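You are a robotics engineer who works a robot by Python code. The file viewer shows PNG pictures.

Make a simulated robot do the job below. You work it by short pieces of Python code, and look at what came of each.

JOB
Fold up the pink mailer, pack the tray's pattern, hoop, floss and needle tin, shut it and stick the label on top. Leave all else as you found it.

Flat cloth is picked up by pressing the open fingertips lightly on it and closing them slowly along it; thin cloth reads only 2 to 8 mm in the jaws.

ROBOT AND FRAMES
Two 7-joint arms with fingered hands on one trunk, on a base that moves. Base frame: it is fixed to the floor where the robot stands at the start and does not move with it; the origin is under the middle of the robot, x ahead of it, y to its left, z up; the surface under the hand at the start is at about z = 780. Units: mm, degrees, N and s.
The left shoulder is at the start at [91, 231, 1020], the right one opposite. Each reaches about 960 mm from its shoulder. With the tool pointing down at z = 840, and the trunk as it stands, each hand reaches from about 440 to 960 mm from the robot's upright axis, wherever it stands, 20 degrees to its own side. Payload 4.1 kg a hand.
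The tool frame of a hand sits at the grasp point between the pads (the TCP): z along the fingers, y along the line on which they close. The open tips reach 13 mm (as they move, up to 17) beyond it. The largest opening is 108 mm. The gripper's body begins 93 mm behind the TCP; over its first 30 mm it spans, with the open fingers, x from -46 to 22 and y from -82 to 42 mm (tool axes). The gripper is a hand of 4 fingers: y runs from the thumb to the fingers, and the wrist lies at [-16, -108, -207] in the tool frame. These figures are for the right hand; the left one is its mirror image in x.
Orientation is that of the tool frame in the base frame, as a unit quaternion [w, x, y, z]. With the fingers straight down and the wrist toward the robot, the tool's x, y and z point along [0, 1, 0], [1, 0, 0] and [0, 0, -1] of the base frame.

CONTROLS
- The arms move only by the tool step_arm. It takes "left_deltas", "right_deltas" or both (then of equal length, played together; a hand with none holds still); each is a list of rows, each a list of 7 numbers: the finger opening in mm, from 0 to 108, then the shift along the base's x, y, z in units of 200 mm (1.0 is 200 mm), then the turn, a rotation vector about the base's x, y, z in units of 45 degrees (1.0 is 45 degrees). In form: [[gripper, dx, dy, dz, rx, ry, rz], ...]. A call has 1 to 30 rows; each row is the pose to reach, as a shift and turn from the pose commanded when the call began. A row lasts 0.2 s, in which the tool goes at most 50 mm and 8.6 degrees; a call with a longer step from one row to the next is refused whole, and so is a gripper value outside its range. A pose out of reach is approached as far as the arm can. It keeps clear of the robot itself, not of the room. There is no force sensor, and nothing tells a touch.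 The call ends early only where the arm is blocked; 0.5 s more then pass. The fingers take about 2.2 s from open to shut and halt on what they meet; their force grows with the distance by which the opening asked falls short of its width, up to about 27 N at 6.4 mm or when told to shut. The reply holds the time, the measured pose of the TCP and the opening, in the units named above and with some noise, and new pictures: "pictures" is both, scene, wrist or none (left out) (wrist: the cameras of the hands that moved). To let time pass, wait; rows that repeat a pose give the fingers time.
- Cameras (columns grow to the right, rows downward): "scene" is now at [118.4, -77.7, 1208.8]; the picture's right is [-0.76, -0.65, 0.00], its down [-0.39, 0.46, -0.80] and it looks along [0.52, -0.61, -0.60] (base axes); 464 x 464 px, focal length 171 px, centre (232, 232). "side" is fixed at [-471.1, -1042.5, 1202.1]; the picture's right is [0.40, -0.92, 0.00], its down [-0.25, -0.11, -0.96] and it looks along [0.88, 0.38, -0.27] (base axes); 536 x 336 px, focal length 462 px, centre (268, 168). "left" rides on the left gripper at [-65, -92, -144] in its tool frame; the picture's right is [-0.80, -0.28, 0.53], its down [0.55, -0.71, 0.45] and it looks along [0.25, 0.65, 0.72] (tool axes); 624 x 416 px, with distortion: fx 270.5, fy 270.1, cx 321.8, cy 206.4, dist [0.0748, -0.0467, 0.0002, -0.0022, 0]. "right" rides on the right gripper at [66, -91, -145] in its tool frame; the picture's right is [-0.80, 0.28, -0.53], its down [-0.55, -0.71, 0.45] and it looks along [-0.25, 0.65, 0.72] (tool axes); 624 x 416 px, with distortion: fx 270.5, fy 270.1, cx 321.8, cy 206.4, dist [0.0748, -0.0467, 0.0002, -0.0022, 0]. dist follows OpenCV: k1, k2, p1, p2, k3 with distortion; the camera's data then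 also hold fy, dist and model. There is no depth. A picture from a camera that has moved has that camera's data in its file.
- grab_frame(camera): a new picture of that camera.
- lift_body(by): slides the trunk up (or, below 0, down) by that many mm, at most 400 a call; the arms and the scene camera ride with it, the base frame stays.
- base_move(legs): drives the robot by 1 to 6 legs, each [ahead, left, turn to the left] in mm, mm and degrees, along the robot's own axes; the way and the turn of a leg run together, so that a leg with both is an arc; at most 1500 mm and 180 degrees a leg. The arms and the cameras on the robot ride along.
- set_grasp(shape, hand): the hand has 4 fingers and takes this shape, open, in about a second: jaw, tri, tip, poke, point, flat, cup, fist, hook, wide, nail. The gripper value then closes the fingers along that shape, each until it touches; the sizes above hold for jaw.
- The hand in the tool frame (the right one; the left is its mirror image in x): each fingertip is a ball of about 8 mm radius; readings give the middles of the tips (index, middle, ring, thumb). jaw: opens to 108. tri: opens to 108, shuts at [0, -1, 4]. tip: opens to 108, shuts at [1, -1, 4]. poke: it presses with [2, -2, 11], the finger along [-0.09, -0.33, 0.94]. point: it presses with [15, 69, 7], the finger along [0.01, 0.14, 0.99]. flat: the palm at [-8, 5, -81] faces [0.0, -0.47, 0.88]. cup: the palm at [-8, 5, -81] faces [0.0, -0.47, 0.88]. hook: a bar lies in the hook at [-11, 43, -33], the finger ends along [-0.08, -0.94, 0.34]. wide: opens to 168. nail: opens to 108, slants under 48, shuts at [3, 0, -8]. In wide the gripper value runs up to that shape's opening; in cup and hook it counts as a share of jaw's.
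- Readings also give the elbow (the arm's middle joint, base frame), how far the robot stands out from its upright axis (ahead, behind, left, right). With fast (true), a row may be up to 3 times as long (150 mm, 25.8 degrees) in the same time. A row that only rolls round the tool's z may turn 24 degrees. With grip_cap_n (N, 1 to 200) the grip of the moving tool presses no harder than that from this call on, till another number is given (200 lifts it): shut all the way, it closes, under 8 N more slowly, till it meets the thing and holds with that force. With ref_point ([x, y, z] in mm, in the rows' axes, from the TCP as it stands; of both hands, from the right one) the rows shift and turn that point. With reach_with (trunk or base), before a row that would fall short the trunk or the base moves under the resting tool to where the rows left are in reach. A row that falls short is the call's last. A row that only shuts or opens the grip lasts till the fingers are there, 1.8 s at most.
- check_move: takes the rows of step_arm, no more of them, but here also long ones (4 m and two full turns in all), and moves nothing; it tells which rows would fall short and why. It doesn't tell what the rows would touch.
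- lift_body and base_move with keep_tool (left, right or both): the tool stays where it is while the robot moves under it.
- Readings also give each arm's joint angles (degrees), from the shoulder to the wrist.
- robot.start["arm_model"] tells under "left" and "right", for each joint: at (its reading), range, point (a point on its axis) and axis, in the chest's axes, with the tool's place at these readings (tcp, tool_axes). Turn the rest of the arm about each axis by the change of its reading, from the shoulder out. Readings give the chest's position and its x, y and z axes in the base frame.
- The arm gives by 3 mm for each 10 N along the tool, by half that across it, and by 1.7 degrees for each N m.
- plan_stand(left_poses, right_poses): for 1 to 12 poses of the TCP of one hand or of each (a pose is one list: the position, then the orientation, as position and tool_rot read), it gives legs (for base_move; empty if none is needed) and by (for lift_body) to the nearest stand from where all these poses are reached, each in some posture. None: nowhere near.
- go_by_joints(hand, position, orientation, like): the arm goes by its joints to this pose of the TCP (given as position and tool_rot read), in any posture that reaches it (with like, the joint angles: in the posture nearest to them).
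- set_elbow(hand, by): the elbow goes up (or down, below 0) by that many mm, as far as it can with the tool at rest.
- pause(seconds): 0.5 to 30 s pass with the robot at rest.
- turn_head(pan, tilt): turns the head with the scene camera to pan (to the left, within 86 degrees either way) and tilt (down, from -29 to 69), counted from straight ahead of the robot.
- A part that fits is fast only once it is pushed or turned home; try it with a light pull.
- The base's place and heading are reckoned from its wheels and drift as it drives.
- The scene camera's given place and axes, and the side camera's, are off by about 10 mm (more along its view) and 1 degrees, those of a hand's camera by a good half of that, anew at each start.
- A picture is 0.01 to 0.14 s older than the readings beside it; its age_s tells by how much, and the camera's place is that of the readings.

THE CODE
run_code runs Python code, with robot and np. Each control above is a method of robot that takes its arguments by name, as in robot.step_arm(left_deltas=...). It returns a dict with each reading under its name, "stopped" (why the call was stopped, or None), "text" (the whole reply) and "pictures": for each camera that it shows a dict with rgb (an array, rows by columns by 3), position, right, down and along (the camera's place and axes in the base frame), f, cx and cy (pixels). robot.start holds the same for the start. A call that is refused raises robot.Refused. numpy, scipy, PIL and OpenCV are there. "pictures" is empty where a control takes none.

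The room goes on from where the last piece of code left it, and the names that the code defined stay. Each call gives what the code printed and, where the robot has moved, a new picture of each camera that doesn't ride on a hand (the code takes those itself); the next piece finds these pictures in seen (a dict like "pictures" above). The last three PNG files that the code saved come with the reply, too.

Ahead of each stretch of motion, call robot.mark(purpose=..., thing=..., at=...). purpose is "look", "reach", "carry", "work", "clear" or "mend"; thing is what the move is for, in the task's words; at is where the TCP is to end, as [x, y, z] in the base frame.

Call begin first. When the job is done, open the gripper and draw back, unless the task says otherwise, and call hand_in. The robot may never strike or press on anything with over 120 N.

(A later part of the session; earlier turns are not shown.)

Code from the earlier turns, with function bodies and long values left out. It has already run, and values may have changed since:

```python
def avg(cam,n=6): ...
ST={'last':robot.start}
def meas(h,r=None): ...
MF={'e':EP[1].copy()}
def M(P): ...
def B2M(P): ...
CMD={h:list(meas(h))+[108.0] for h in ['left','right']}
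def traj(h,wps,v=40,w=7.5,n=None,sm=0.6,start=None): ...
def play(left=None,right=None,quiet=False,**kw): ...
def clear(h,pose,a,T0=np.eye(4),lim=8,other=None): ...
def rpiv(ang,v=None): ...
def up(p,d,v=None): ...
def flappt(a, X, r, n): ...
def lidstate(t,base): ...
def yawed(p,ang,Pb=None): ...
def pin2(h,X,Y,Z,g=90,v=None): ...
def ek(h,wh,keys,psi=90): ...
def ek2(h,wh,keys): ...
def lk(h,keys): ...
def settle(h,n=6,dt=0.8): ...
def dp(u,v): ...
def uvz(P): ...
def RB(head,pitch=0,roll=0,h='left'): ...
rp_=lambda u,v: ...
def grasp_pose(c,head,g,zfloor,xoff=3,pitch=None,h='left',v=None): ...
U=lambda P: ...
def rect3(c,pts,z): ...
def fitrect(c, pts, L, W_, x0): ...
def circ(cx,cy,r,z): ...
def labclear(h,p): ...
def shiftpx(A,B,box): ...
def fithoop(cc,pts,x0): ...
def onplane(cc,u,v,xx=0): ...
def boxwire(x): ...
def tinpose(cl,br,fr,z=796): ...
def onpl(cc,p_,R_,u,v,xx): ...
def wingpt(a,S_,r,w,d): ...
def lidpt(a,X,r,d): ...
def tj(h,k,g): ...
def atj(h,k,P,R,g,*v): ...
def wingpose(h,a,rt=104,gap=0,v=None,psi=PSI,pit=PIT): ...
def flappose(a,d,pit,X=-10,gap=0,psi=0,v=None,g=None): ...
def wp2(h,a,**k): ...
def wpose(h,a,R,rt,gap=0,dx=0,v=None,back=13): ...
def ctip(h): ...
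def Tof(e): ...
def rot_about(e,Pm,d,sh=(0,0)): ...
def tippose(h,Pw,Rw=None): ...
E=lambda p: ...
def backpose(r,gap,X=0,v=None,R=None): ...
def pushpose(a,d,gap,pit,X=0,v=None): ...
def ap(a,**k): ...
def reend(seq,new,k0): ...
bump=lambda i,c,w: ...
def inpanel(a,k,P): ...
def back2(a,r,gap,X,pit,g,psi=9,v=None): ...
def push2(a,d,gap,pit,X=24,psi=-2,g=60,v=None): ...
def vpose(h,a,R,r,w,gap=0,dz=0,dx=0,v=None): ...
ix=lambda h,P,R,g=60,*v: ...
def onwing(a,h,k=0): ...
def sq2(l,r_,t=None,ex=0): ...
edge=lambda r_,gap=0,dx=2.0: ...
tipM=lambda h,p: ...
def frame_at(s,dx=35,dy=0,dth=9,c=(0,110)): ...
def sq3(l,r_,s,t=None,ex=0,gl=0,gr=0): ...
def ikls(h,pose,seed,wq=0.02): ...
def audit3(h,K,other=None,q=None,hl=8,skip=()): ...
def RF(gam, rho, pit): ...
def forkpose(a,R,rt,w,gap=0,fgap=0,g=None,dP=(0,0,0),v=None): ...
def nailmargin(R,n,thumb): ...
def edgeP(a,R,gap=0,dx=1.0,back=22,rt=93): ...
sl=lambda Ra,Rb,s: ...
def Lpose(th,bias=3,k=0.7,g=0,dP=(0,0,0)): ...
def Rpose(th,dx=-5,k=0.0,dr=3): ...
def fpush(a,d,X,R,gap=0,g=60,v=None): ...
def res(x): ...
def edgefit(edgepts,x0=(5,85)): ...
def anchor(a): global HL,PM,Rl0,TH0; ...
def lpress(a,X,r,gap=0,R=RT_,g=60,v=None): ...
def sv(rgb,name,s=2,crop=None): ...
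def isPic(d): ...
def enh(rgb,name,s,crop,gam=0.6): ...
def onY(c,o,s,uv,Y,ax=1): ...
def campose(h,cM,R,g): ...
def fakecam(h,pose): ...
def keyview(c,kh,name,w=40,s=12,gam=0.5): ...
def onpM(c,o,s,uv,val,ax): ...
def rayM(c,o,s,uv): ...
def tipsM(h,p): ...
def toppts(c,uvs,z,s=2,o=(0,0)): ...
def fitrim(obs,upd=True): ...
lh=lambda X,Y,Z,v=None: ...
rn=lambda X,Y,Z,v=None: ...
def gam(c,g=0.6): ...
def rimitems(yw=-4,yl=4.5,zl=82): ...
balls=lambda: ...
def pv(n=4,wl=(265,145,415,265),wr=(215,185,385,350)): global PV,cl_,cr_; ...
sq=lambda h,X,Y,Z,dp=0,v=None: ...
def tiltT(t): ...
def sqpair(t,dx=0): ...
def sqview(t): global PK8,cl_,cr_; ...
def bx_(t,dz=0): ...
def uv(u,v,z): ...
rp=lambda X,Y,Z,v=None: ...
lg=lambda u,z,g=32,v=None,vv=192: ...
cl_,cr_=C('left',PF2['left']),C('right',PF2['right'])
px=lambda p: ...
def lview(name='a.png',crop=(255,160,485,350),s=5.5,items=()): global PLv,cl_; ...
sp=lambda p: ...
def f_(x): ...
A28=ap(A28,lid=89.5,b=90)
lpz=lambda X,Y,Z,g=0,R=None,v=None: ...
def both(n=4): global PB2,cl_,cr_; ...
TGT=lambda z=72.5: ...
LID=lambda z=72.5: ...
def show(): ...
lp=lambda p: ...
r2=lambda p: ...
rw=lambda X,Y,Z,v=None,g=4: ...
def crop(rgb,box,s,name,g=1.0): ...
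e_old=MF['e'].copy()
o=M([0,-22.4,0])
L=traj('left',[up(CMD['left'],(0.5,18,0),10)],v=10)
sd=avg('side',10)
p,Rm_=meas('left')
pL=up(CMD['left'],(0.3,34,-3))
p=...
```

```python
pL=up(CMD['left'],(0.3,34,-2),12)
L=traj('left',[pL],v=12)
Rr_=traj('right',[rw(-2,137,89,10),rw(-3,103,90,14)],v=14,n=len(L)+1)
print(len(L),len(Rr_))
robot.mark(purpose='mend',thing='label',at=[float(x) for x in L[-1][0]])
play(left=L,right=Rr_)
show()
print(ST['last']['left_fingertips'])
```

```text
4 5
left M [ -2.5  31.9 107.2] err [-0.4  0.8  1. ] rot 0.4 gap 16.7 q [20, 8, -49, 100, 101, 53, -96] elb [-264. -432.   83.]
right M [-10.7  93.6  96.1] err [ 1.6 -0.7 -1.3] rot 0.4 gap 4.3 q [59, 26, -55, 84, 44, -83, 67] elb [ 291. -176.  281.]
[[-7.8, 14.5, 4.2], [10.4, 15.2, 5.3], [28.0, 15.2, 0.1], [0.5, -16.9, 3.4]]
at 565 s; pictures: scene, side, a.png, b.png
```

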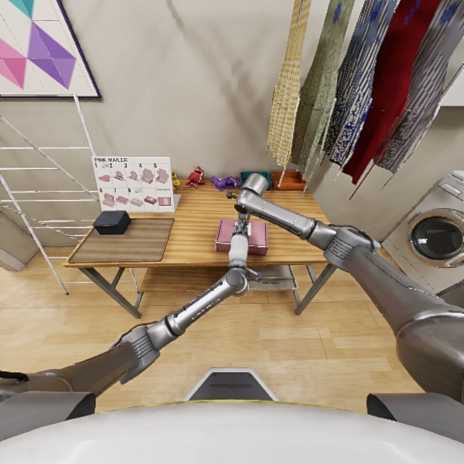

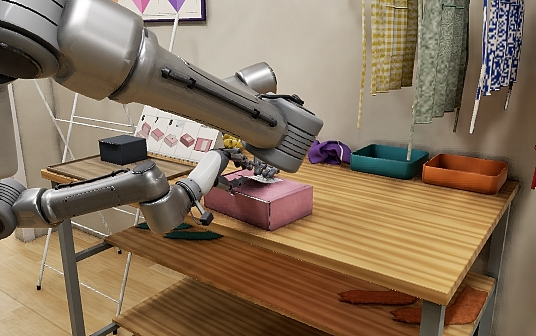

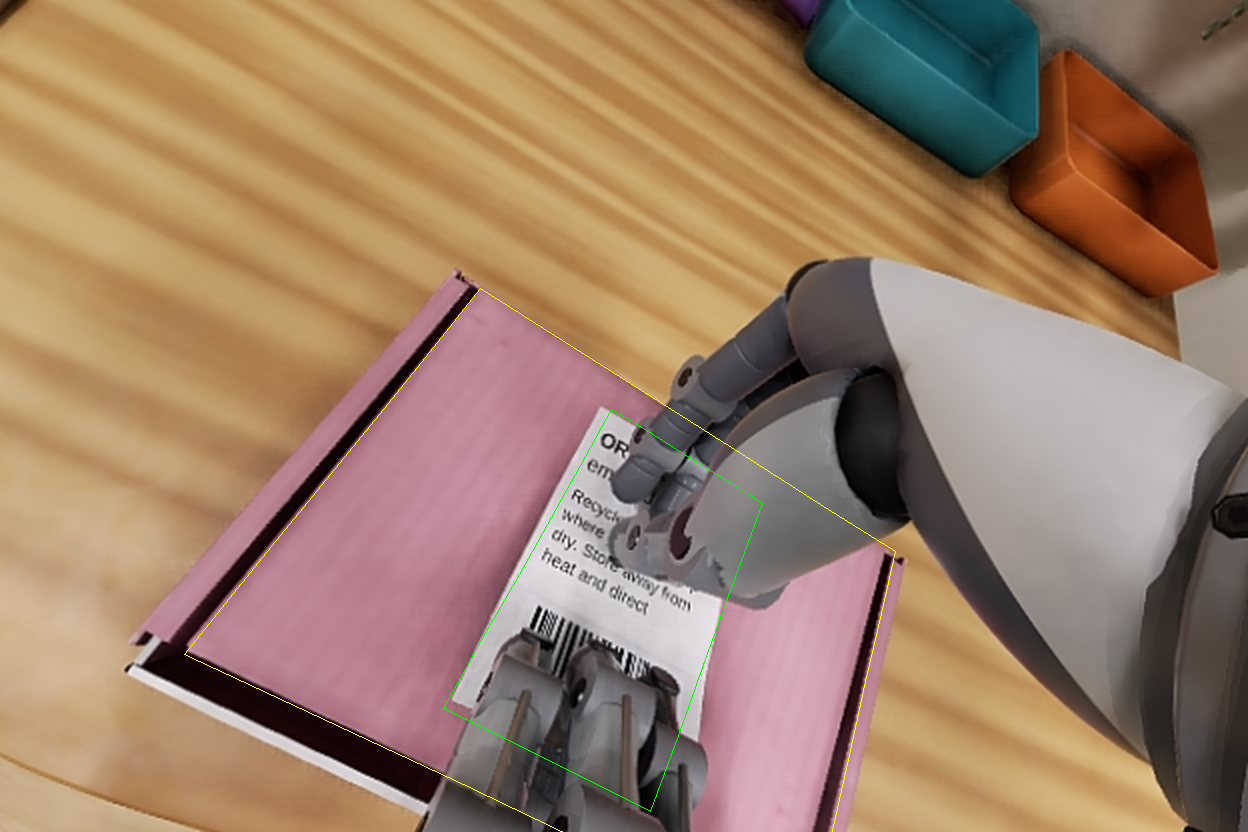

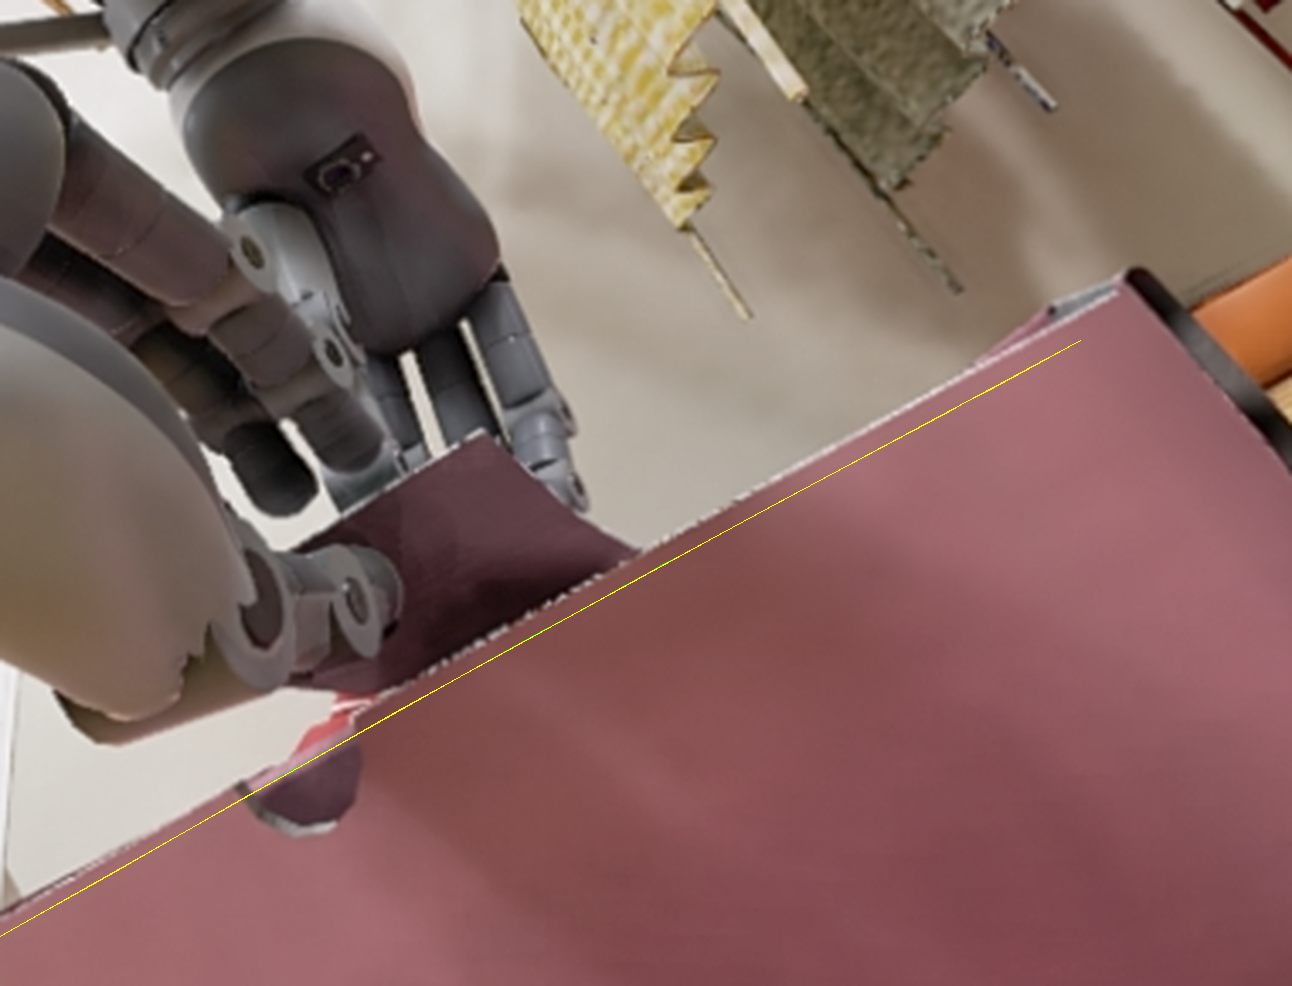

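```python
Rr_=traj('right',[rw(-3,101,76.5,7)],v=7)
robot.mark(purpose='work',thing='label',at=[float(x) for x in Rr_[-1][0]])
play(right=Rr_)
print(tipsM('right',tuple(meas('right'))+(4,)),ST['last']['left_fingertips'])
show()
```

```text
left M [ -2.3  31.7 107.1] err [-0.2  0.6  0.9] rot 0.4 gap 15.4 q [20, 8, -49, 100, 101, 53, -96] elb [-263. -432.   82.]
right M [-11.   93.3  86. ] err [1.3 1.  2.1] rot 0.5 gap 4.3 q [58, 25, -55, 83, 44, -82, 67] elb [ 291. -176.  275.]
{'index': array([-20.4, 101.9,  80.5]), 'middle': array([ -1.7, 102. ,  78.5]), 'thumb': array([-11.5,  82.1,  86.5])} [[-7.8, 14.5, 4.2], [10.4, 15.2, 5.3], [28.0, 15.2, 0.1], [-0.5, -18.3, 3.6]]
at 566 s; pictures: scene, side, a.png, b.png
```

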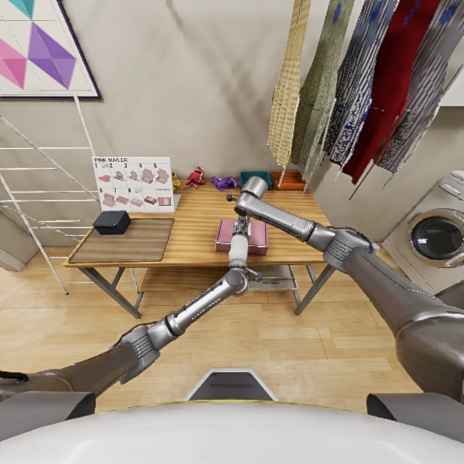

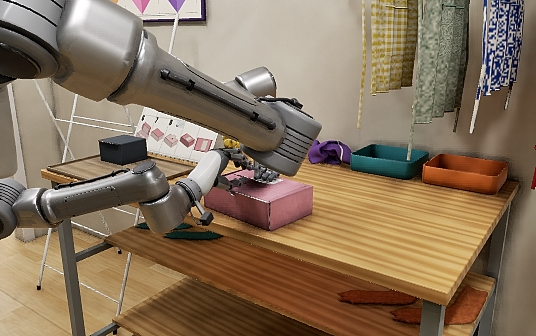

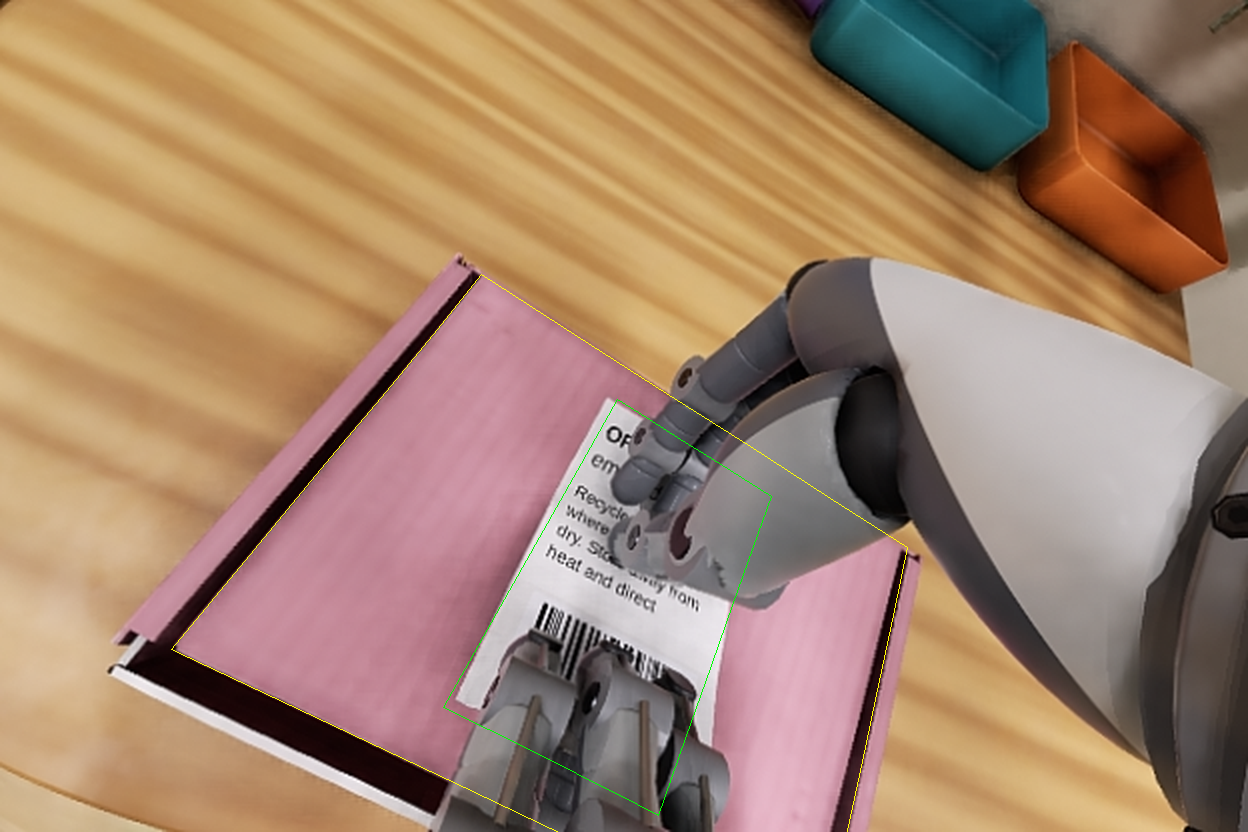

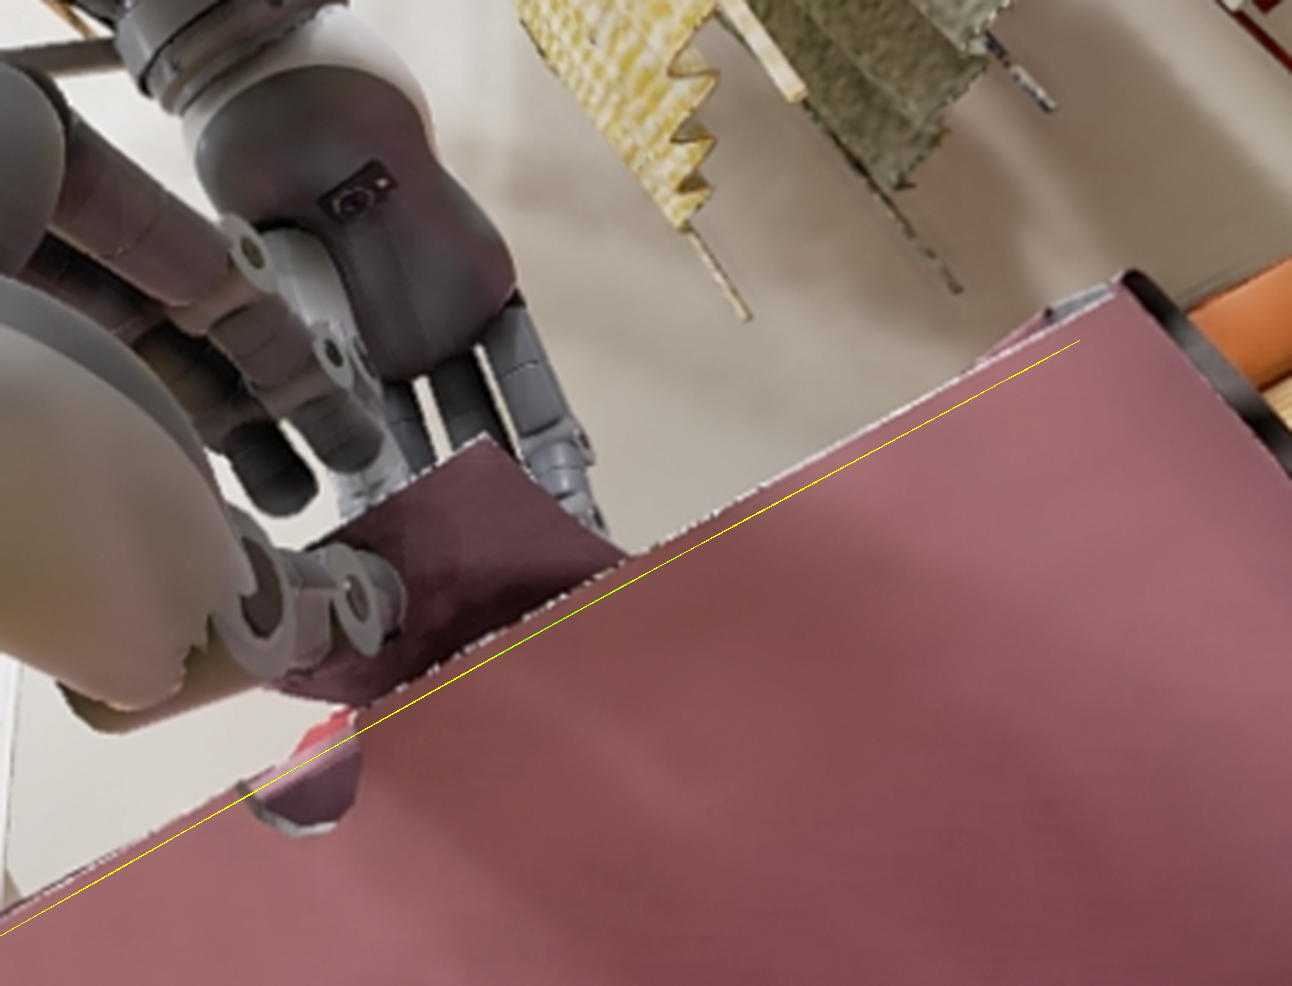

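```python
pR=rw(-3,101,74.5)
L=[tuple(CMD['left'])]+[up(CMD['left'],(0,-d,0)) for d in (1.5,4,6.5,8)]
robot.mark(purpose='clear',thing='label',at=[float(x) for x in L[-1][0]])
play(left=L,right=[pR])
print(tipsM('right',tuple(meas('right'))+(4,)),ST['last']['left_fingertips'])
show()
for nm,b in [('BL',(459,254)),('BR',(918,556)),('labFL',(608,398))]: print(nm,onY(cr_,(0,0),2,b,72.5,2))
```

```text
left M [ -2.7  25.4 107.6] err [-0.6  2.3  1.4] rot 0.4 gap 14.5 q [19, 8, -49, 101, 101, 53, -96] elb [-269. -437.   81.]
right M [-11.6  92.4  87.1] err [0.6 0.1 5.2] rot 0.3 gap 3.9 q [58, 25, -55, 83, 44, -82, 67] elb [ 291. -178.  273.]
{'index': array([-21.1, 100.9,  81.6]), 'middle': array([ -2.4, 101. ,  79.6]), 'thumb': array([-12.1,  81.1,  87.6])} [[-7.8, 14.5, 4.2], [10.4, 15.2, 5.3], [28.0, 15.2, 0.1], [1.4, -17.7, 3.4]]
BL [-118.   149.9   72.5]
BR [110.8 146.8  72.5]
labFL [-42.3 131.7  72.5]
at 568 s; pictures: scene, side, a.png, b.png
```

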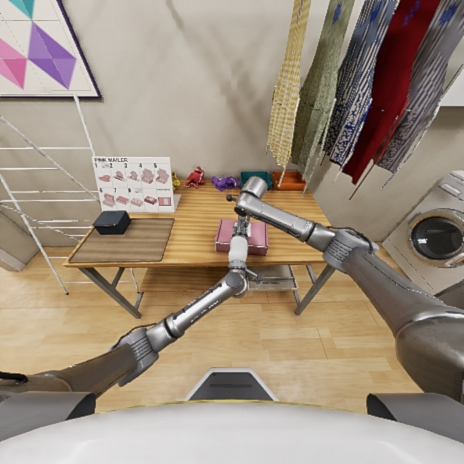

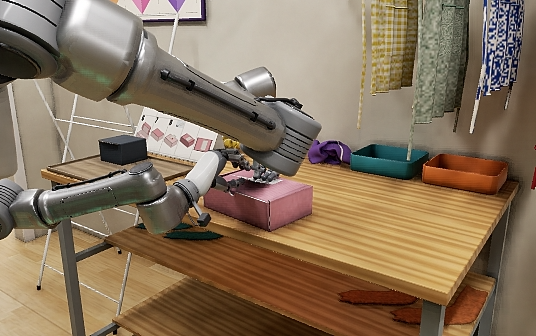

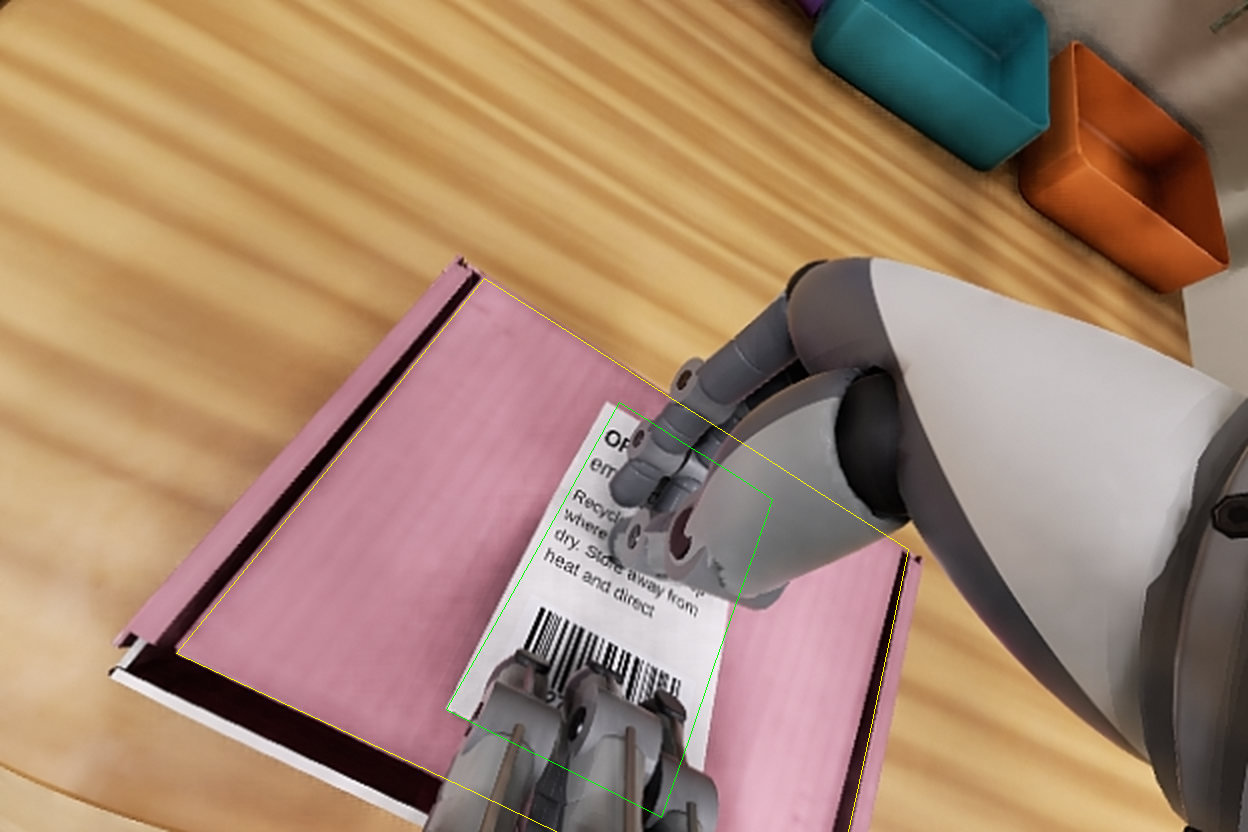

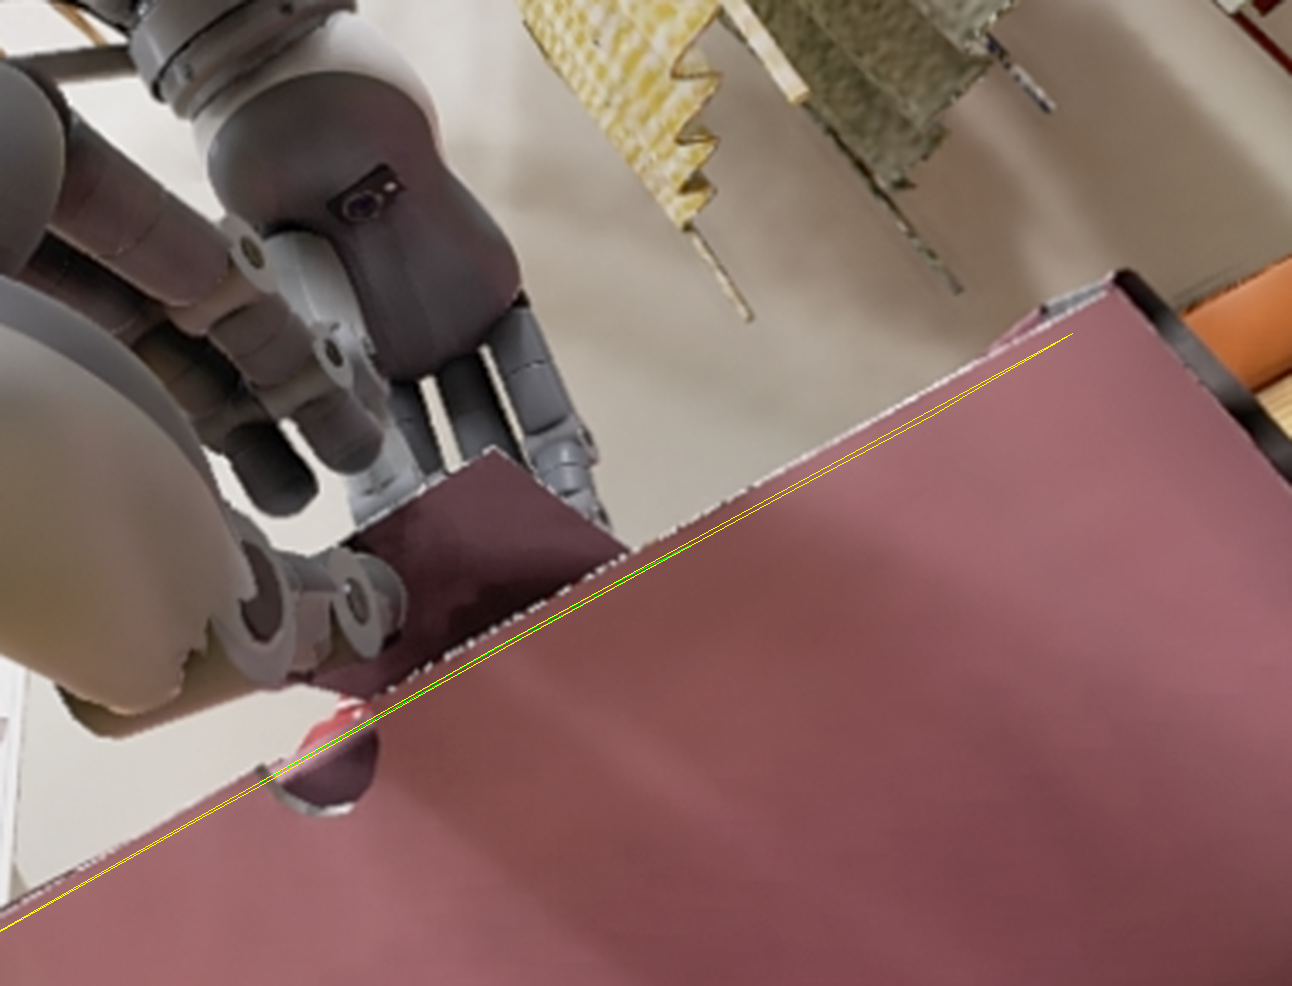

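```python
L=[up(CMD['left'],(0,-d,0)) for d in (2,5,8,10)]
robot.mark(purpose='clear',thing='label',at=[float(x) for x in L[-1][0]])
play(left=L)
print(tipsM('right',tuple(meas('right'))+(4,)),ST['last']['left_fingertips'])
show()
```

```text
left M [ -2.5  14.8 106.9] err [-0.4  1.6  0.7] rot 0.4 gap 14.5 q [18, 8, -50, 102, 100, 54, -97] elb [-266. -442.   75.]
right M [-12.5  92.3  88.2] err [-0.3 -0.1  6.3] rot 0.3 gap 3.2 q [58, 25, -55, 83, 44, -82, 67] elb [ 292. -176.  273.]
{'index': array([-22. , 100.8,  82.7]), 'middle': array([ -3.3, 100.9,  80.7]), 'thumb': array([-13.1,  81. ,  88.7])} [[-7.8, 14.5, 4.2], [10.4, 15.2, 5.3], [28.0, 15.2, 0.1], [0.9, -18.2, 3.6]]
at 569 s; pictures: scene, side, a.png, b.png
```

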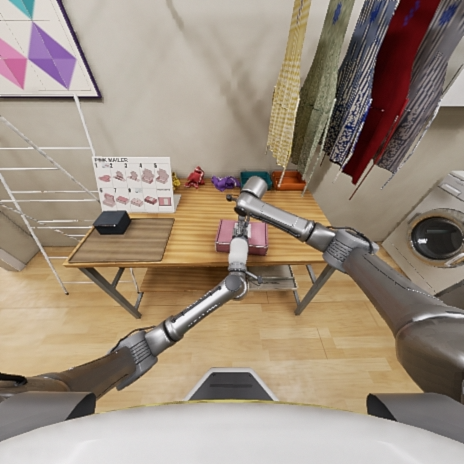

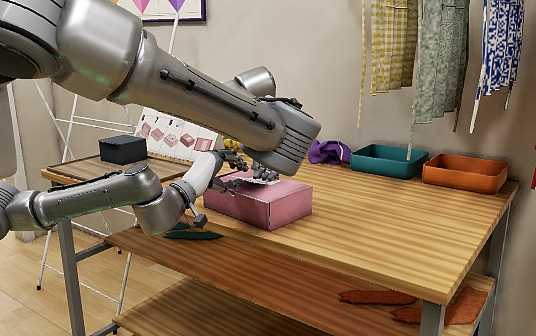

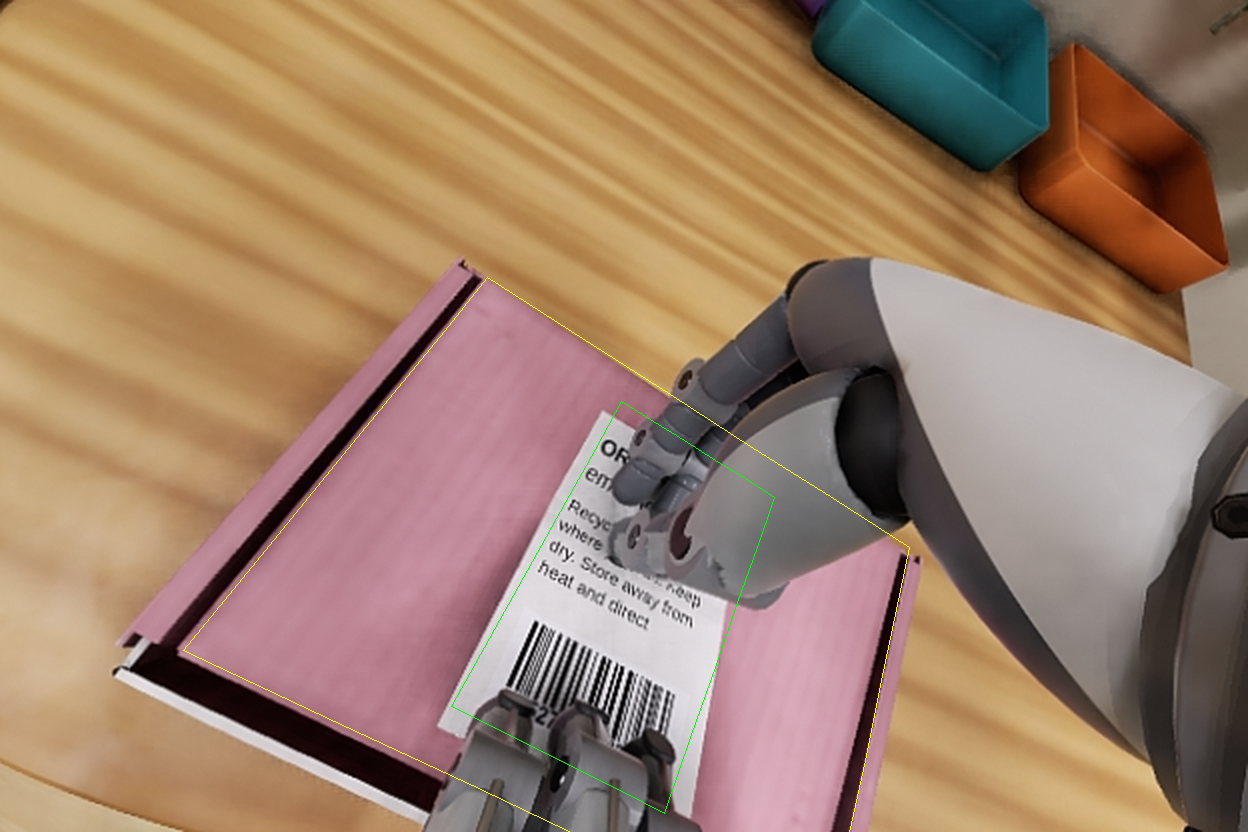

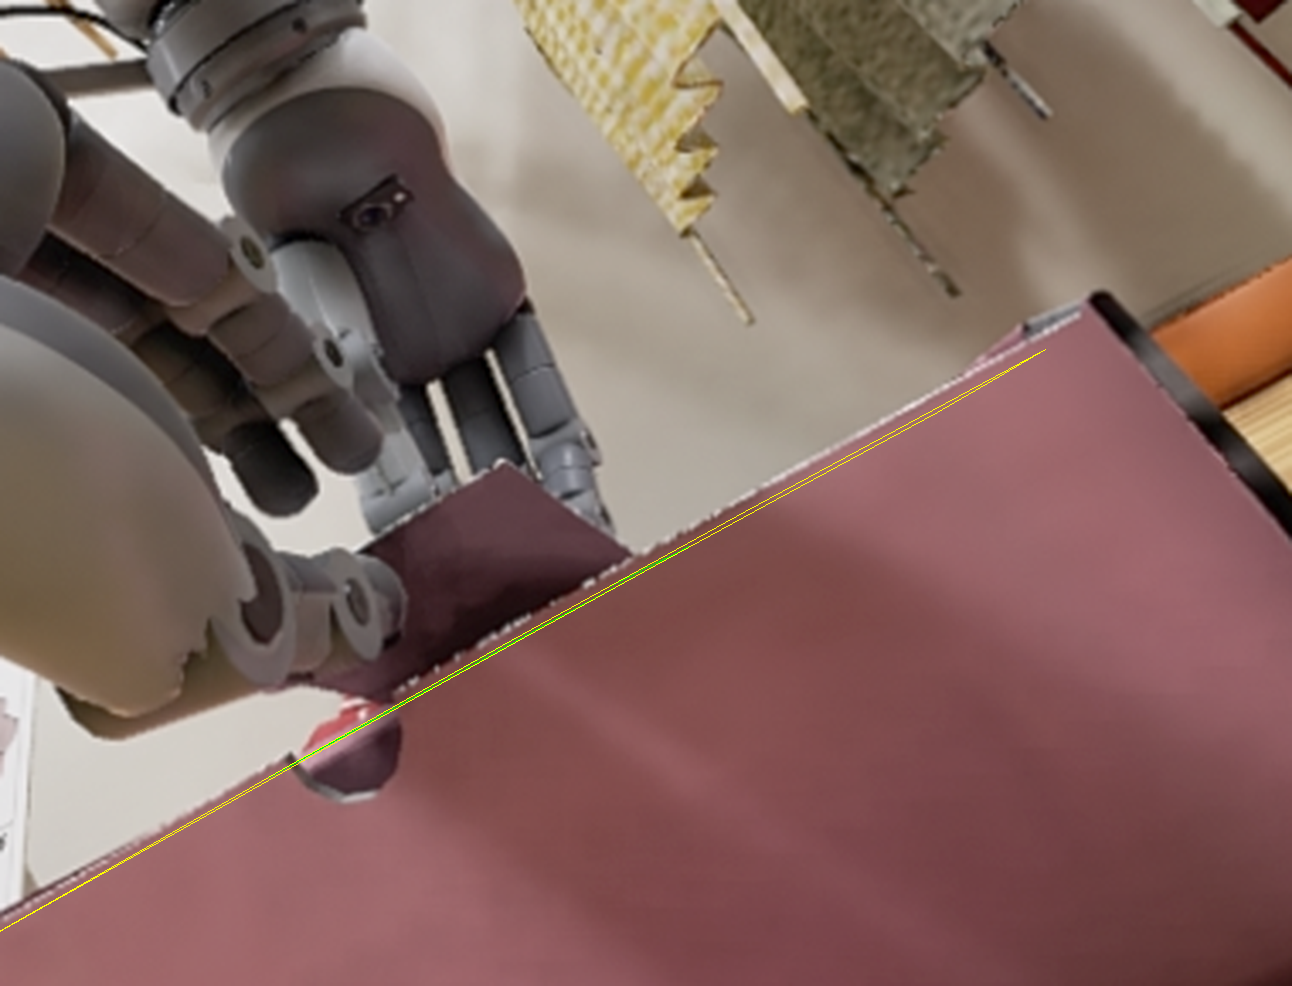

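```python
both(12)
crop(PB2['left']['rgb'],(290,230,420,330),10,'a.png',0.55)
sd=avg('side',12); crop(sd['rgb'],(205,155,295,205),14,'b.png',0.7)
crop(PB2['right']['rgb'],(200,190,400,416),5,'c.png',0.9)
for nm,b in [('BL',(461,259)),('BR',(918,558)),('labFL',(602,411))]: print(nm,onY(cr_,(0,0),2,b,72.5,2))
print(onY(cr_,(0,0),2,(438,724),98,2))
```

```text
BL [-117.   147.5   72.5]
BR [110.6 144.8  72.5]
labFL [-42.4 124.5  72.5]
[-41.4  16.6  98. ]
at 569 s; pictures: a.png, b.png, c.png
```

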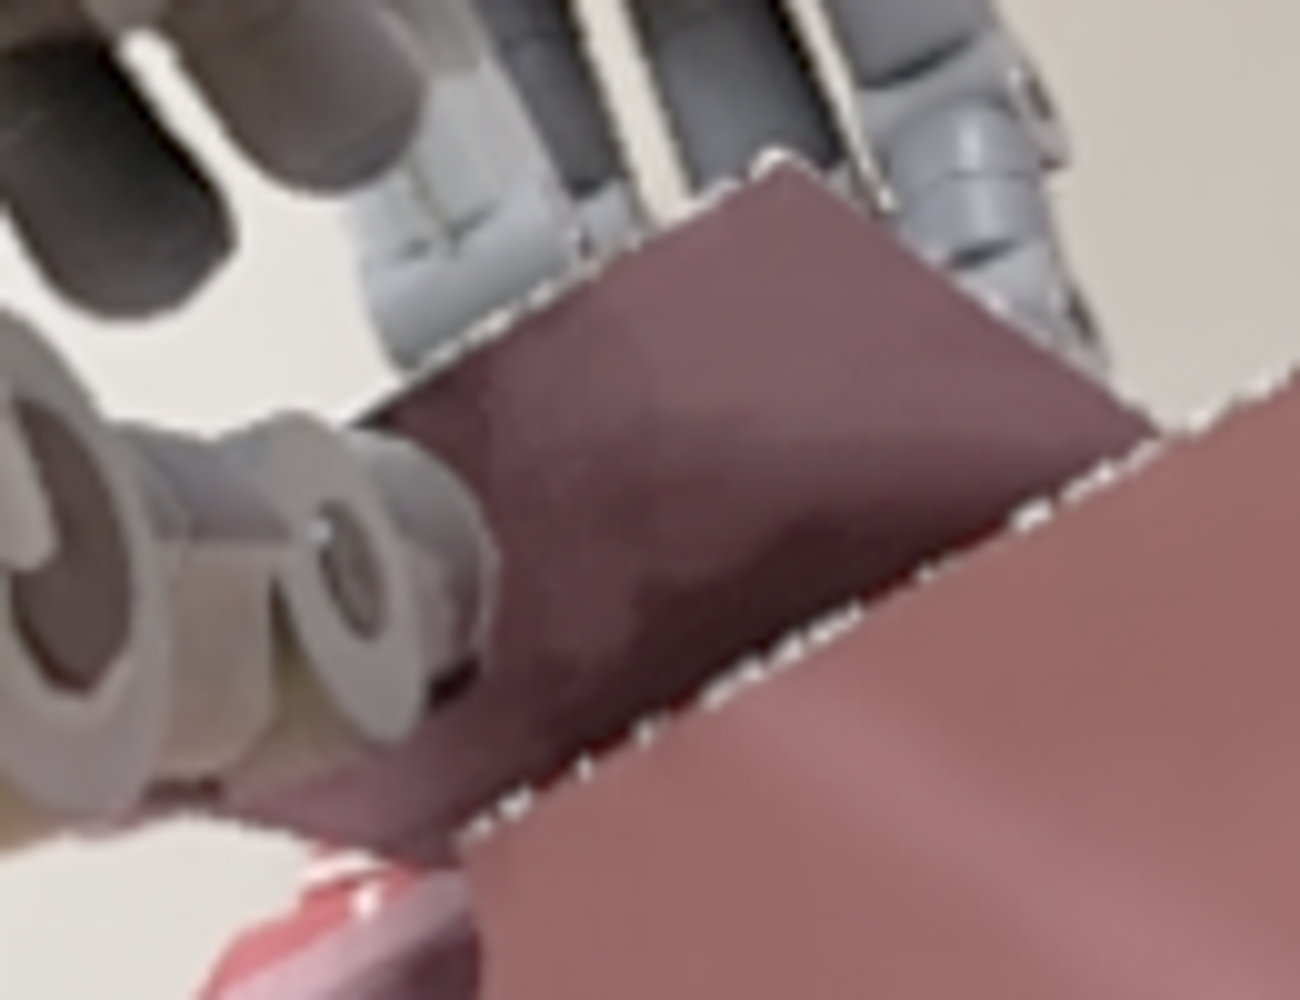

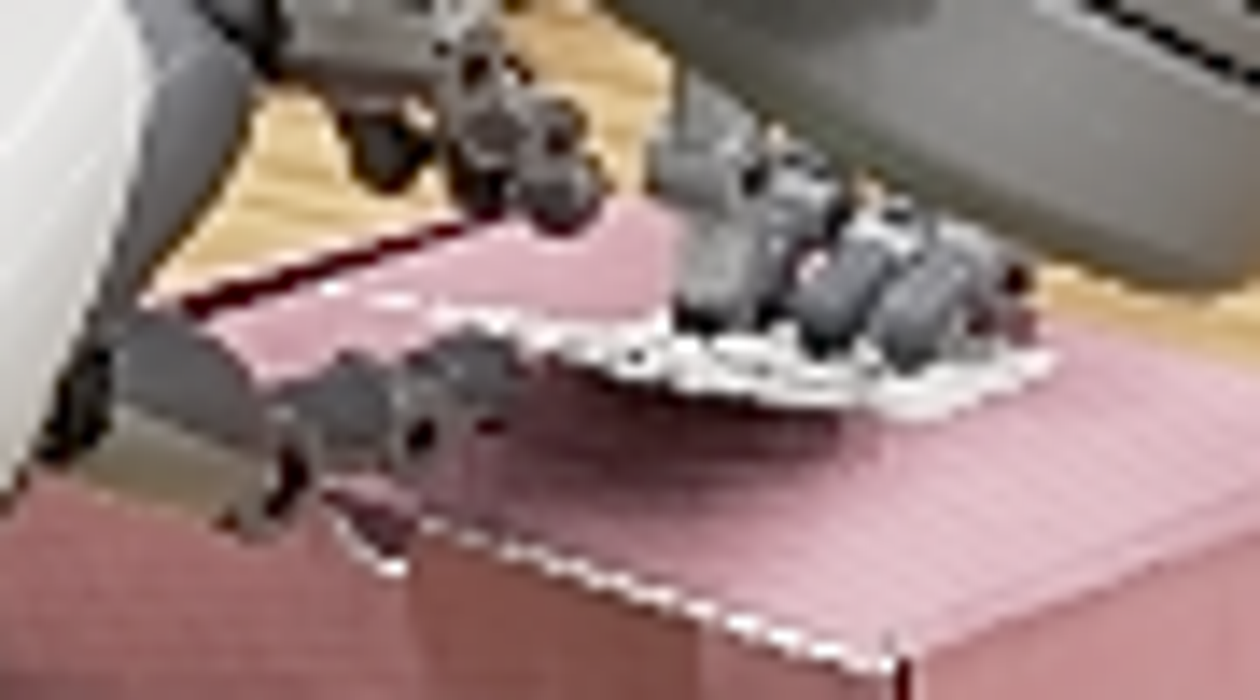

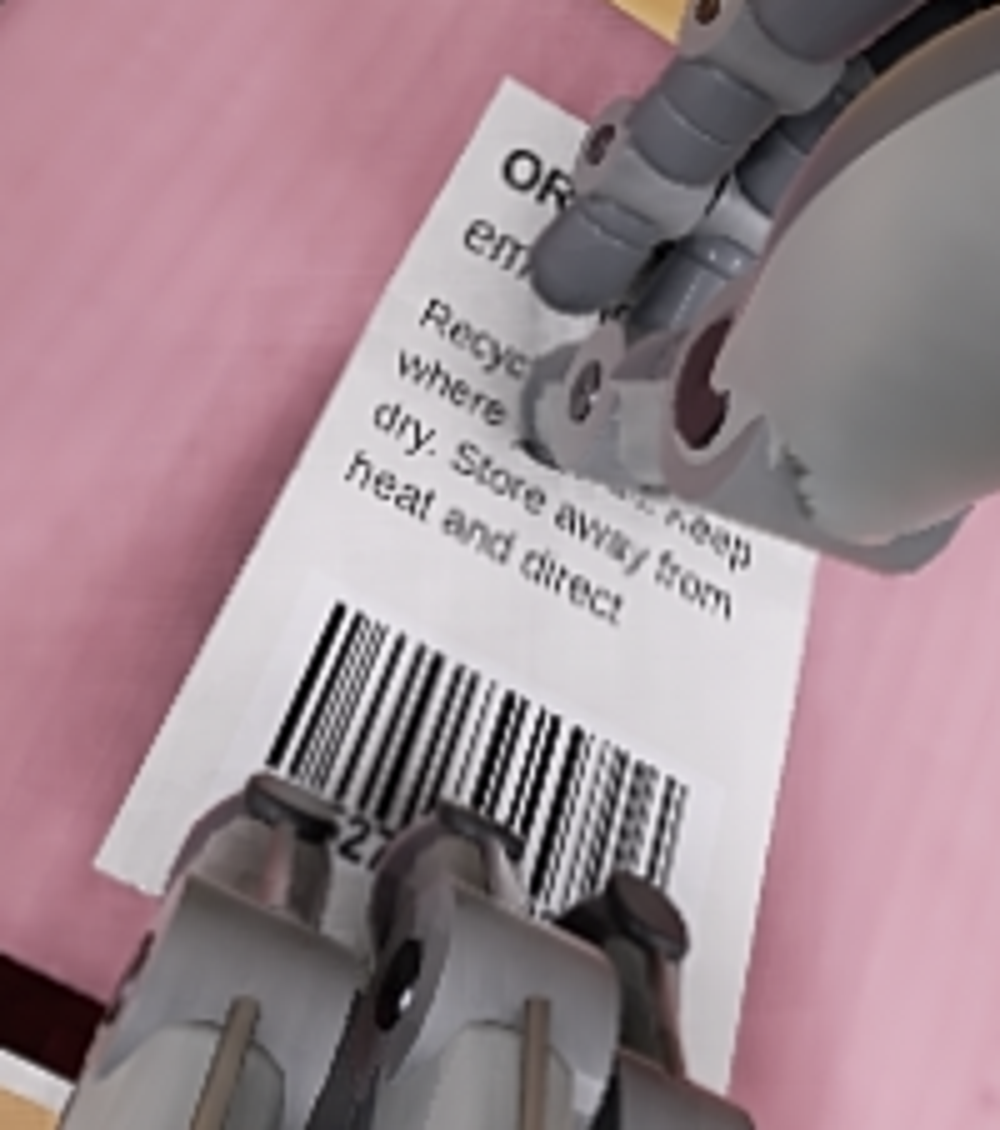

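```python
L=[up(CMD['left'],(0,-d,0)) for d in (2,5,7)]
robot.mark(purpose='clear',thing='label',at=[float(x) for x in L[-1][0]])
play(left=L)
print(tipsM('right',tuple(meas('right'))+(4,)),ST['last']['left_fingertips'])
show()
```

```text
left M [ -1.9   6.7 107.9] err [0.2 0.5 1.7] rot 0.4 gap 15.5 q [18, 9, -50, 104, 100, 55, -98] elb [-272. -447.   72.]
right M [-11.2  92.4  88.1] err [1.1 0.1 6.2] rot 0.5 gap 4.4 q [58, 25, -55, 84, 44, -82, 67] elb [ 291. -177.  272.]
{'index': array([-20.6, 101. ,  82.6]), 'middle': array([ -1.9, 101. ,  80.6]), 'thumb': array([-11.8,  81.2,  88.6])} [[-7.8, 14.5, 4.2], [10.4, 15.2, 5.3], [28.0, 15.2, 0.1], [0.4, -15.3, 2.3]]
at 570 s; pictures: scene, side, a.png, b.png
```

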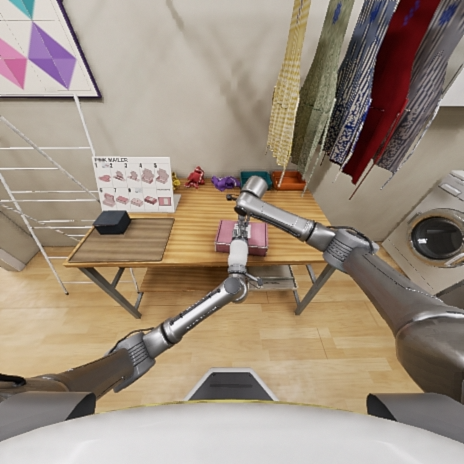

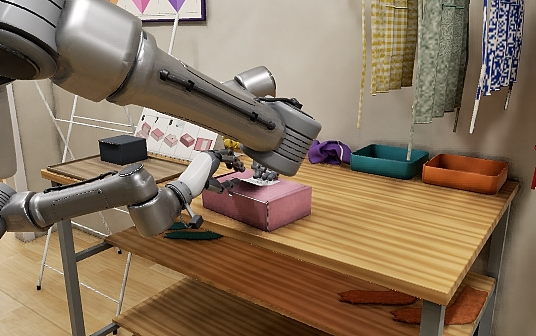

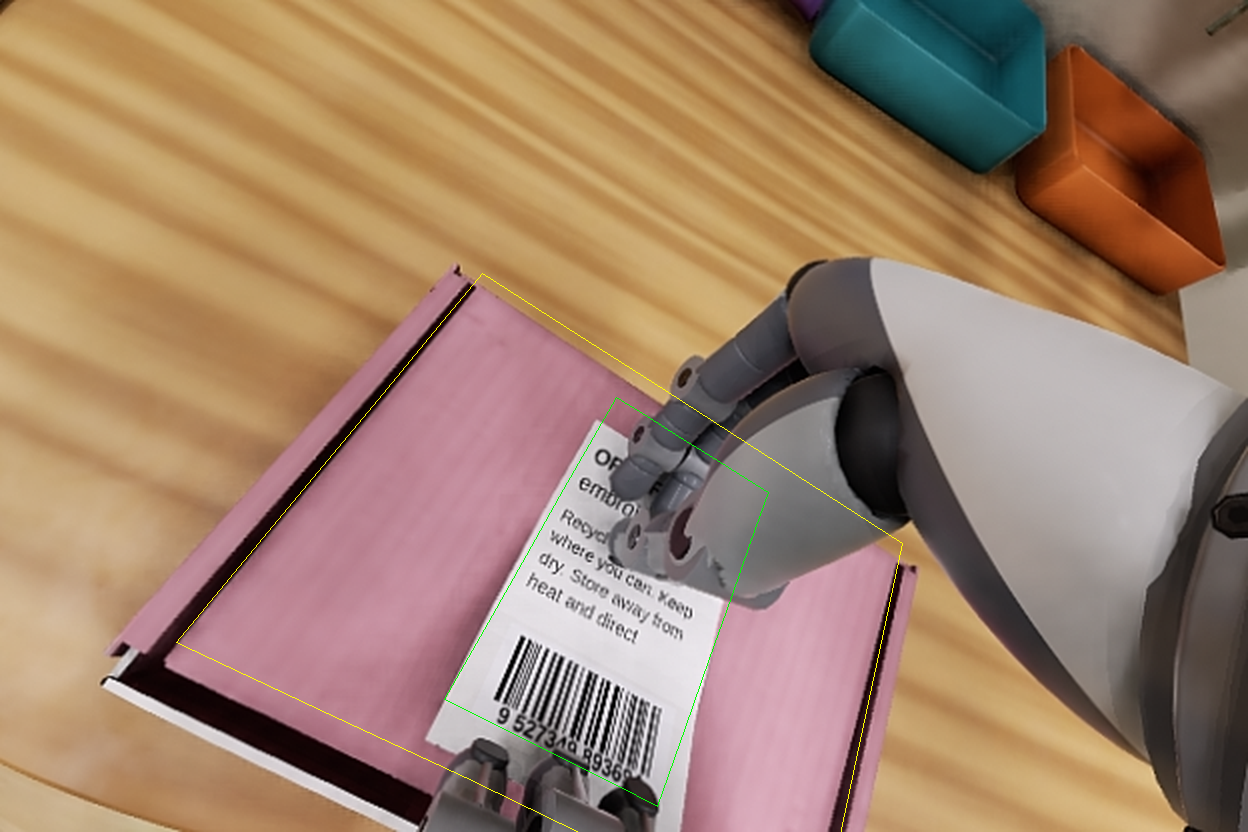

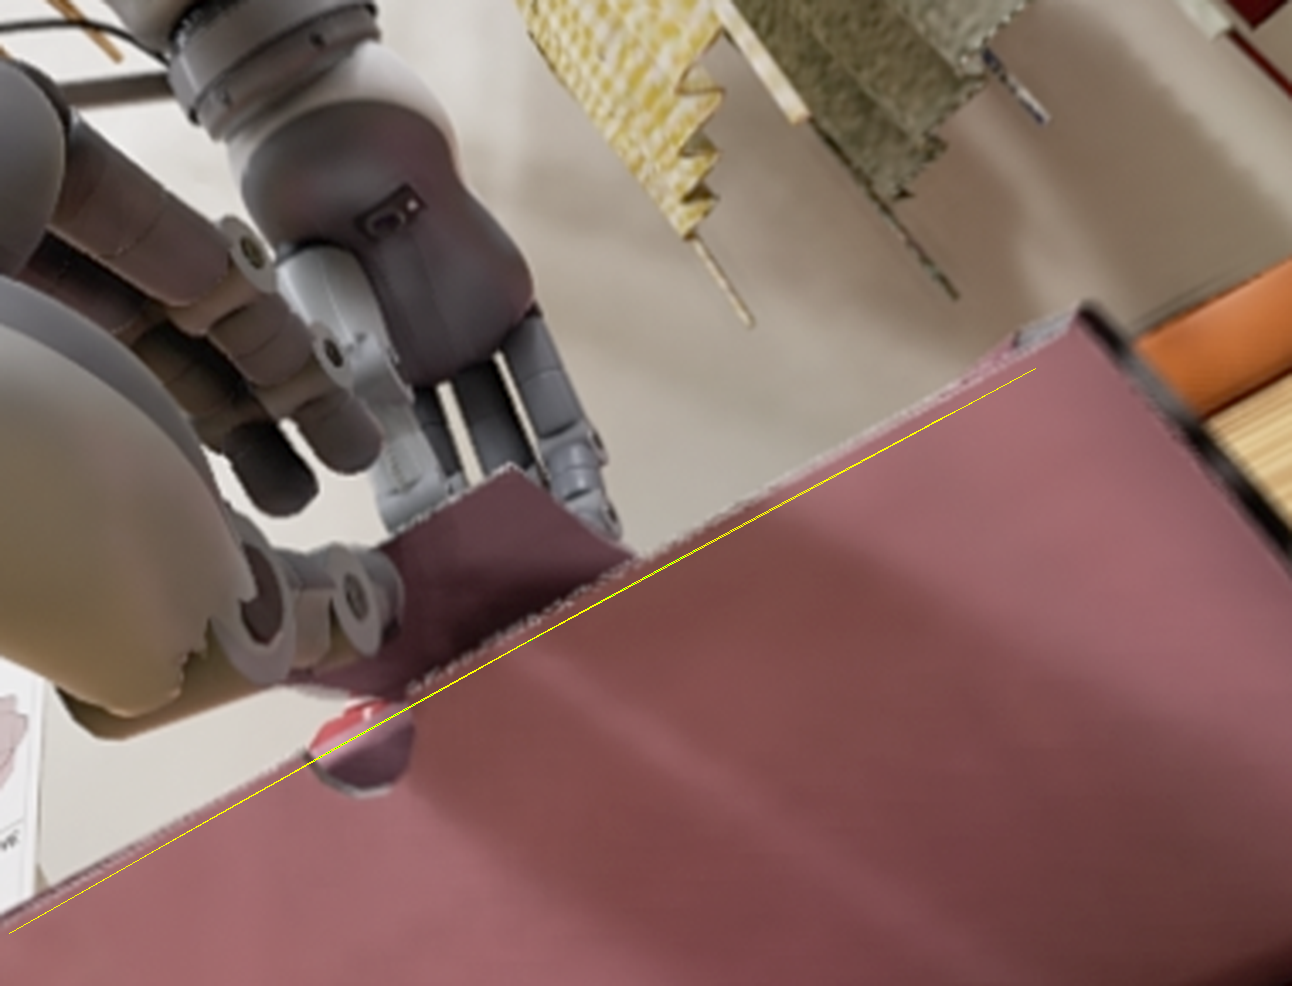

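```python
both(10)
crop(PB2['left']['rgb'],(290,230,420,330),10,'a.png',0.55)
sd=avg('side',12); crop(sd['rgb'],(205,155,295,205),14,'b.png',0.7)
crop(PB2['right']['rgb'],(200,190,400,416),5,'c.png',0.9)
```

```text
at 570 s; pictures: a.png, b.png, c.png
```

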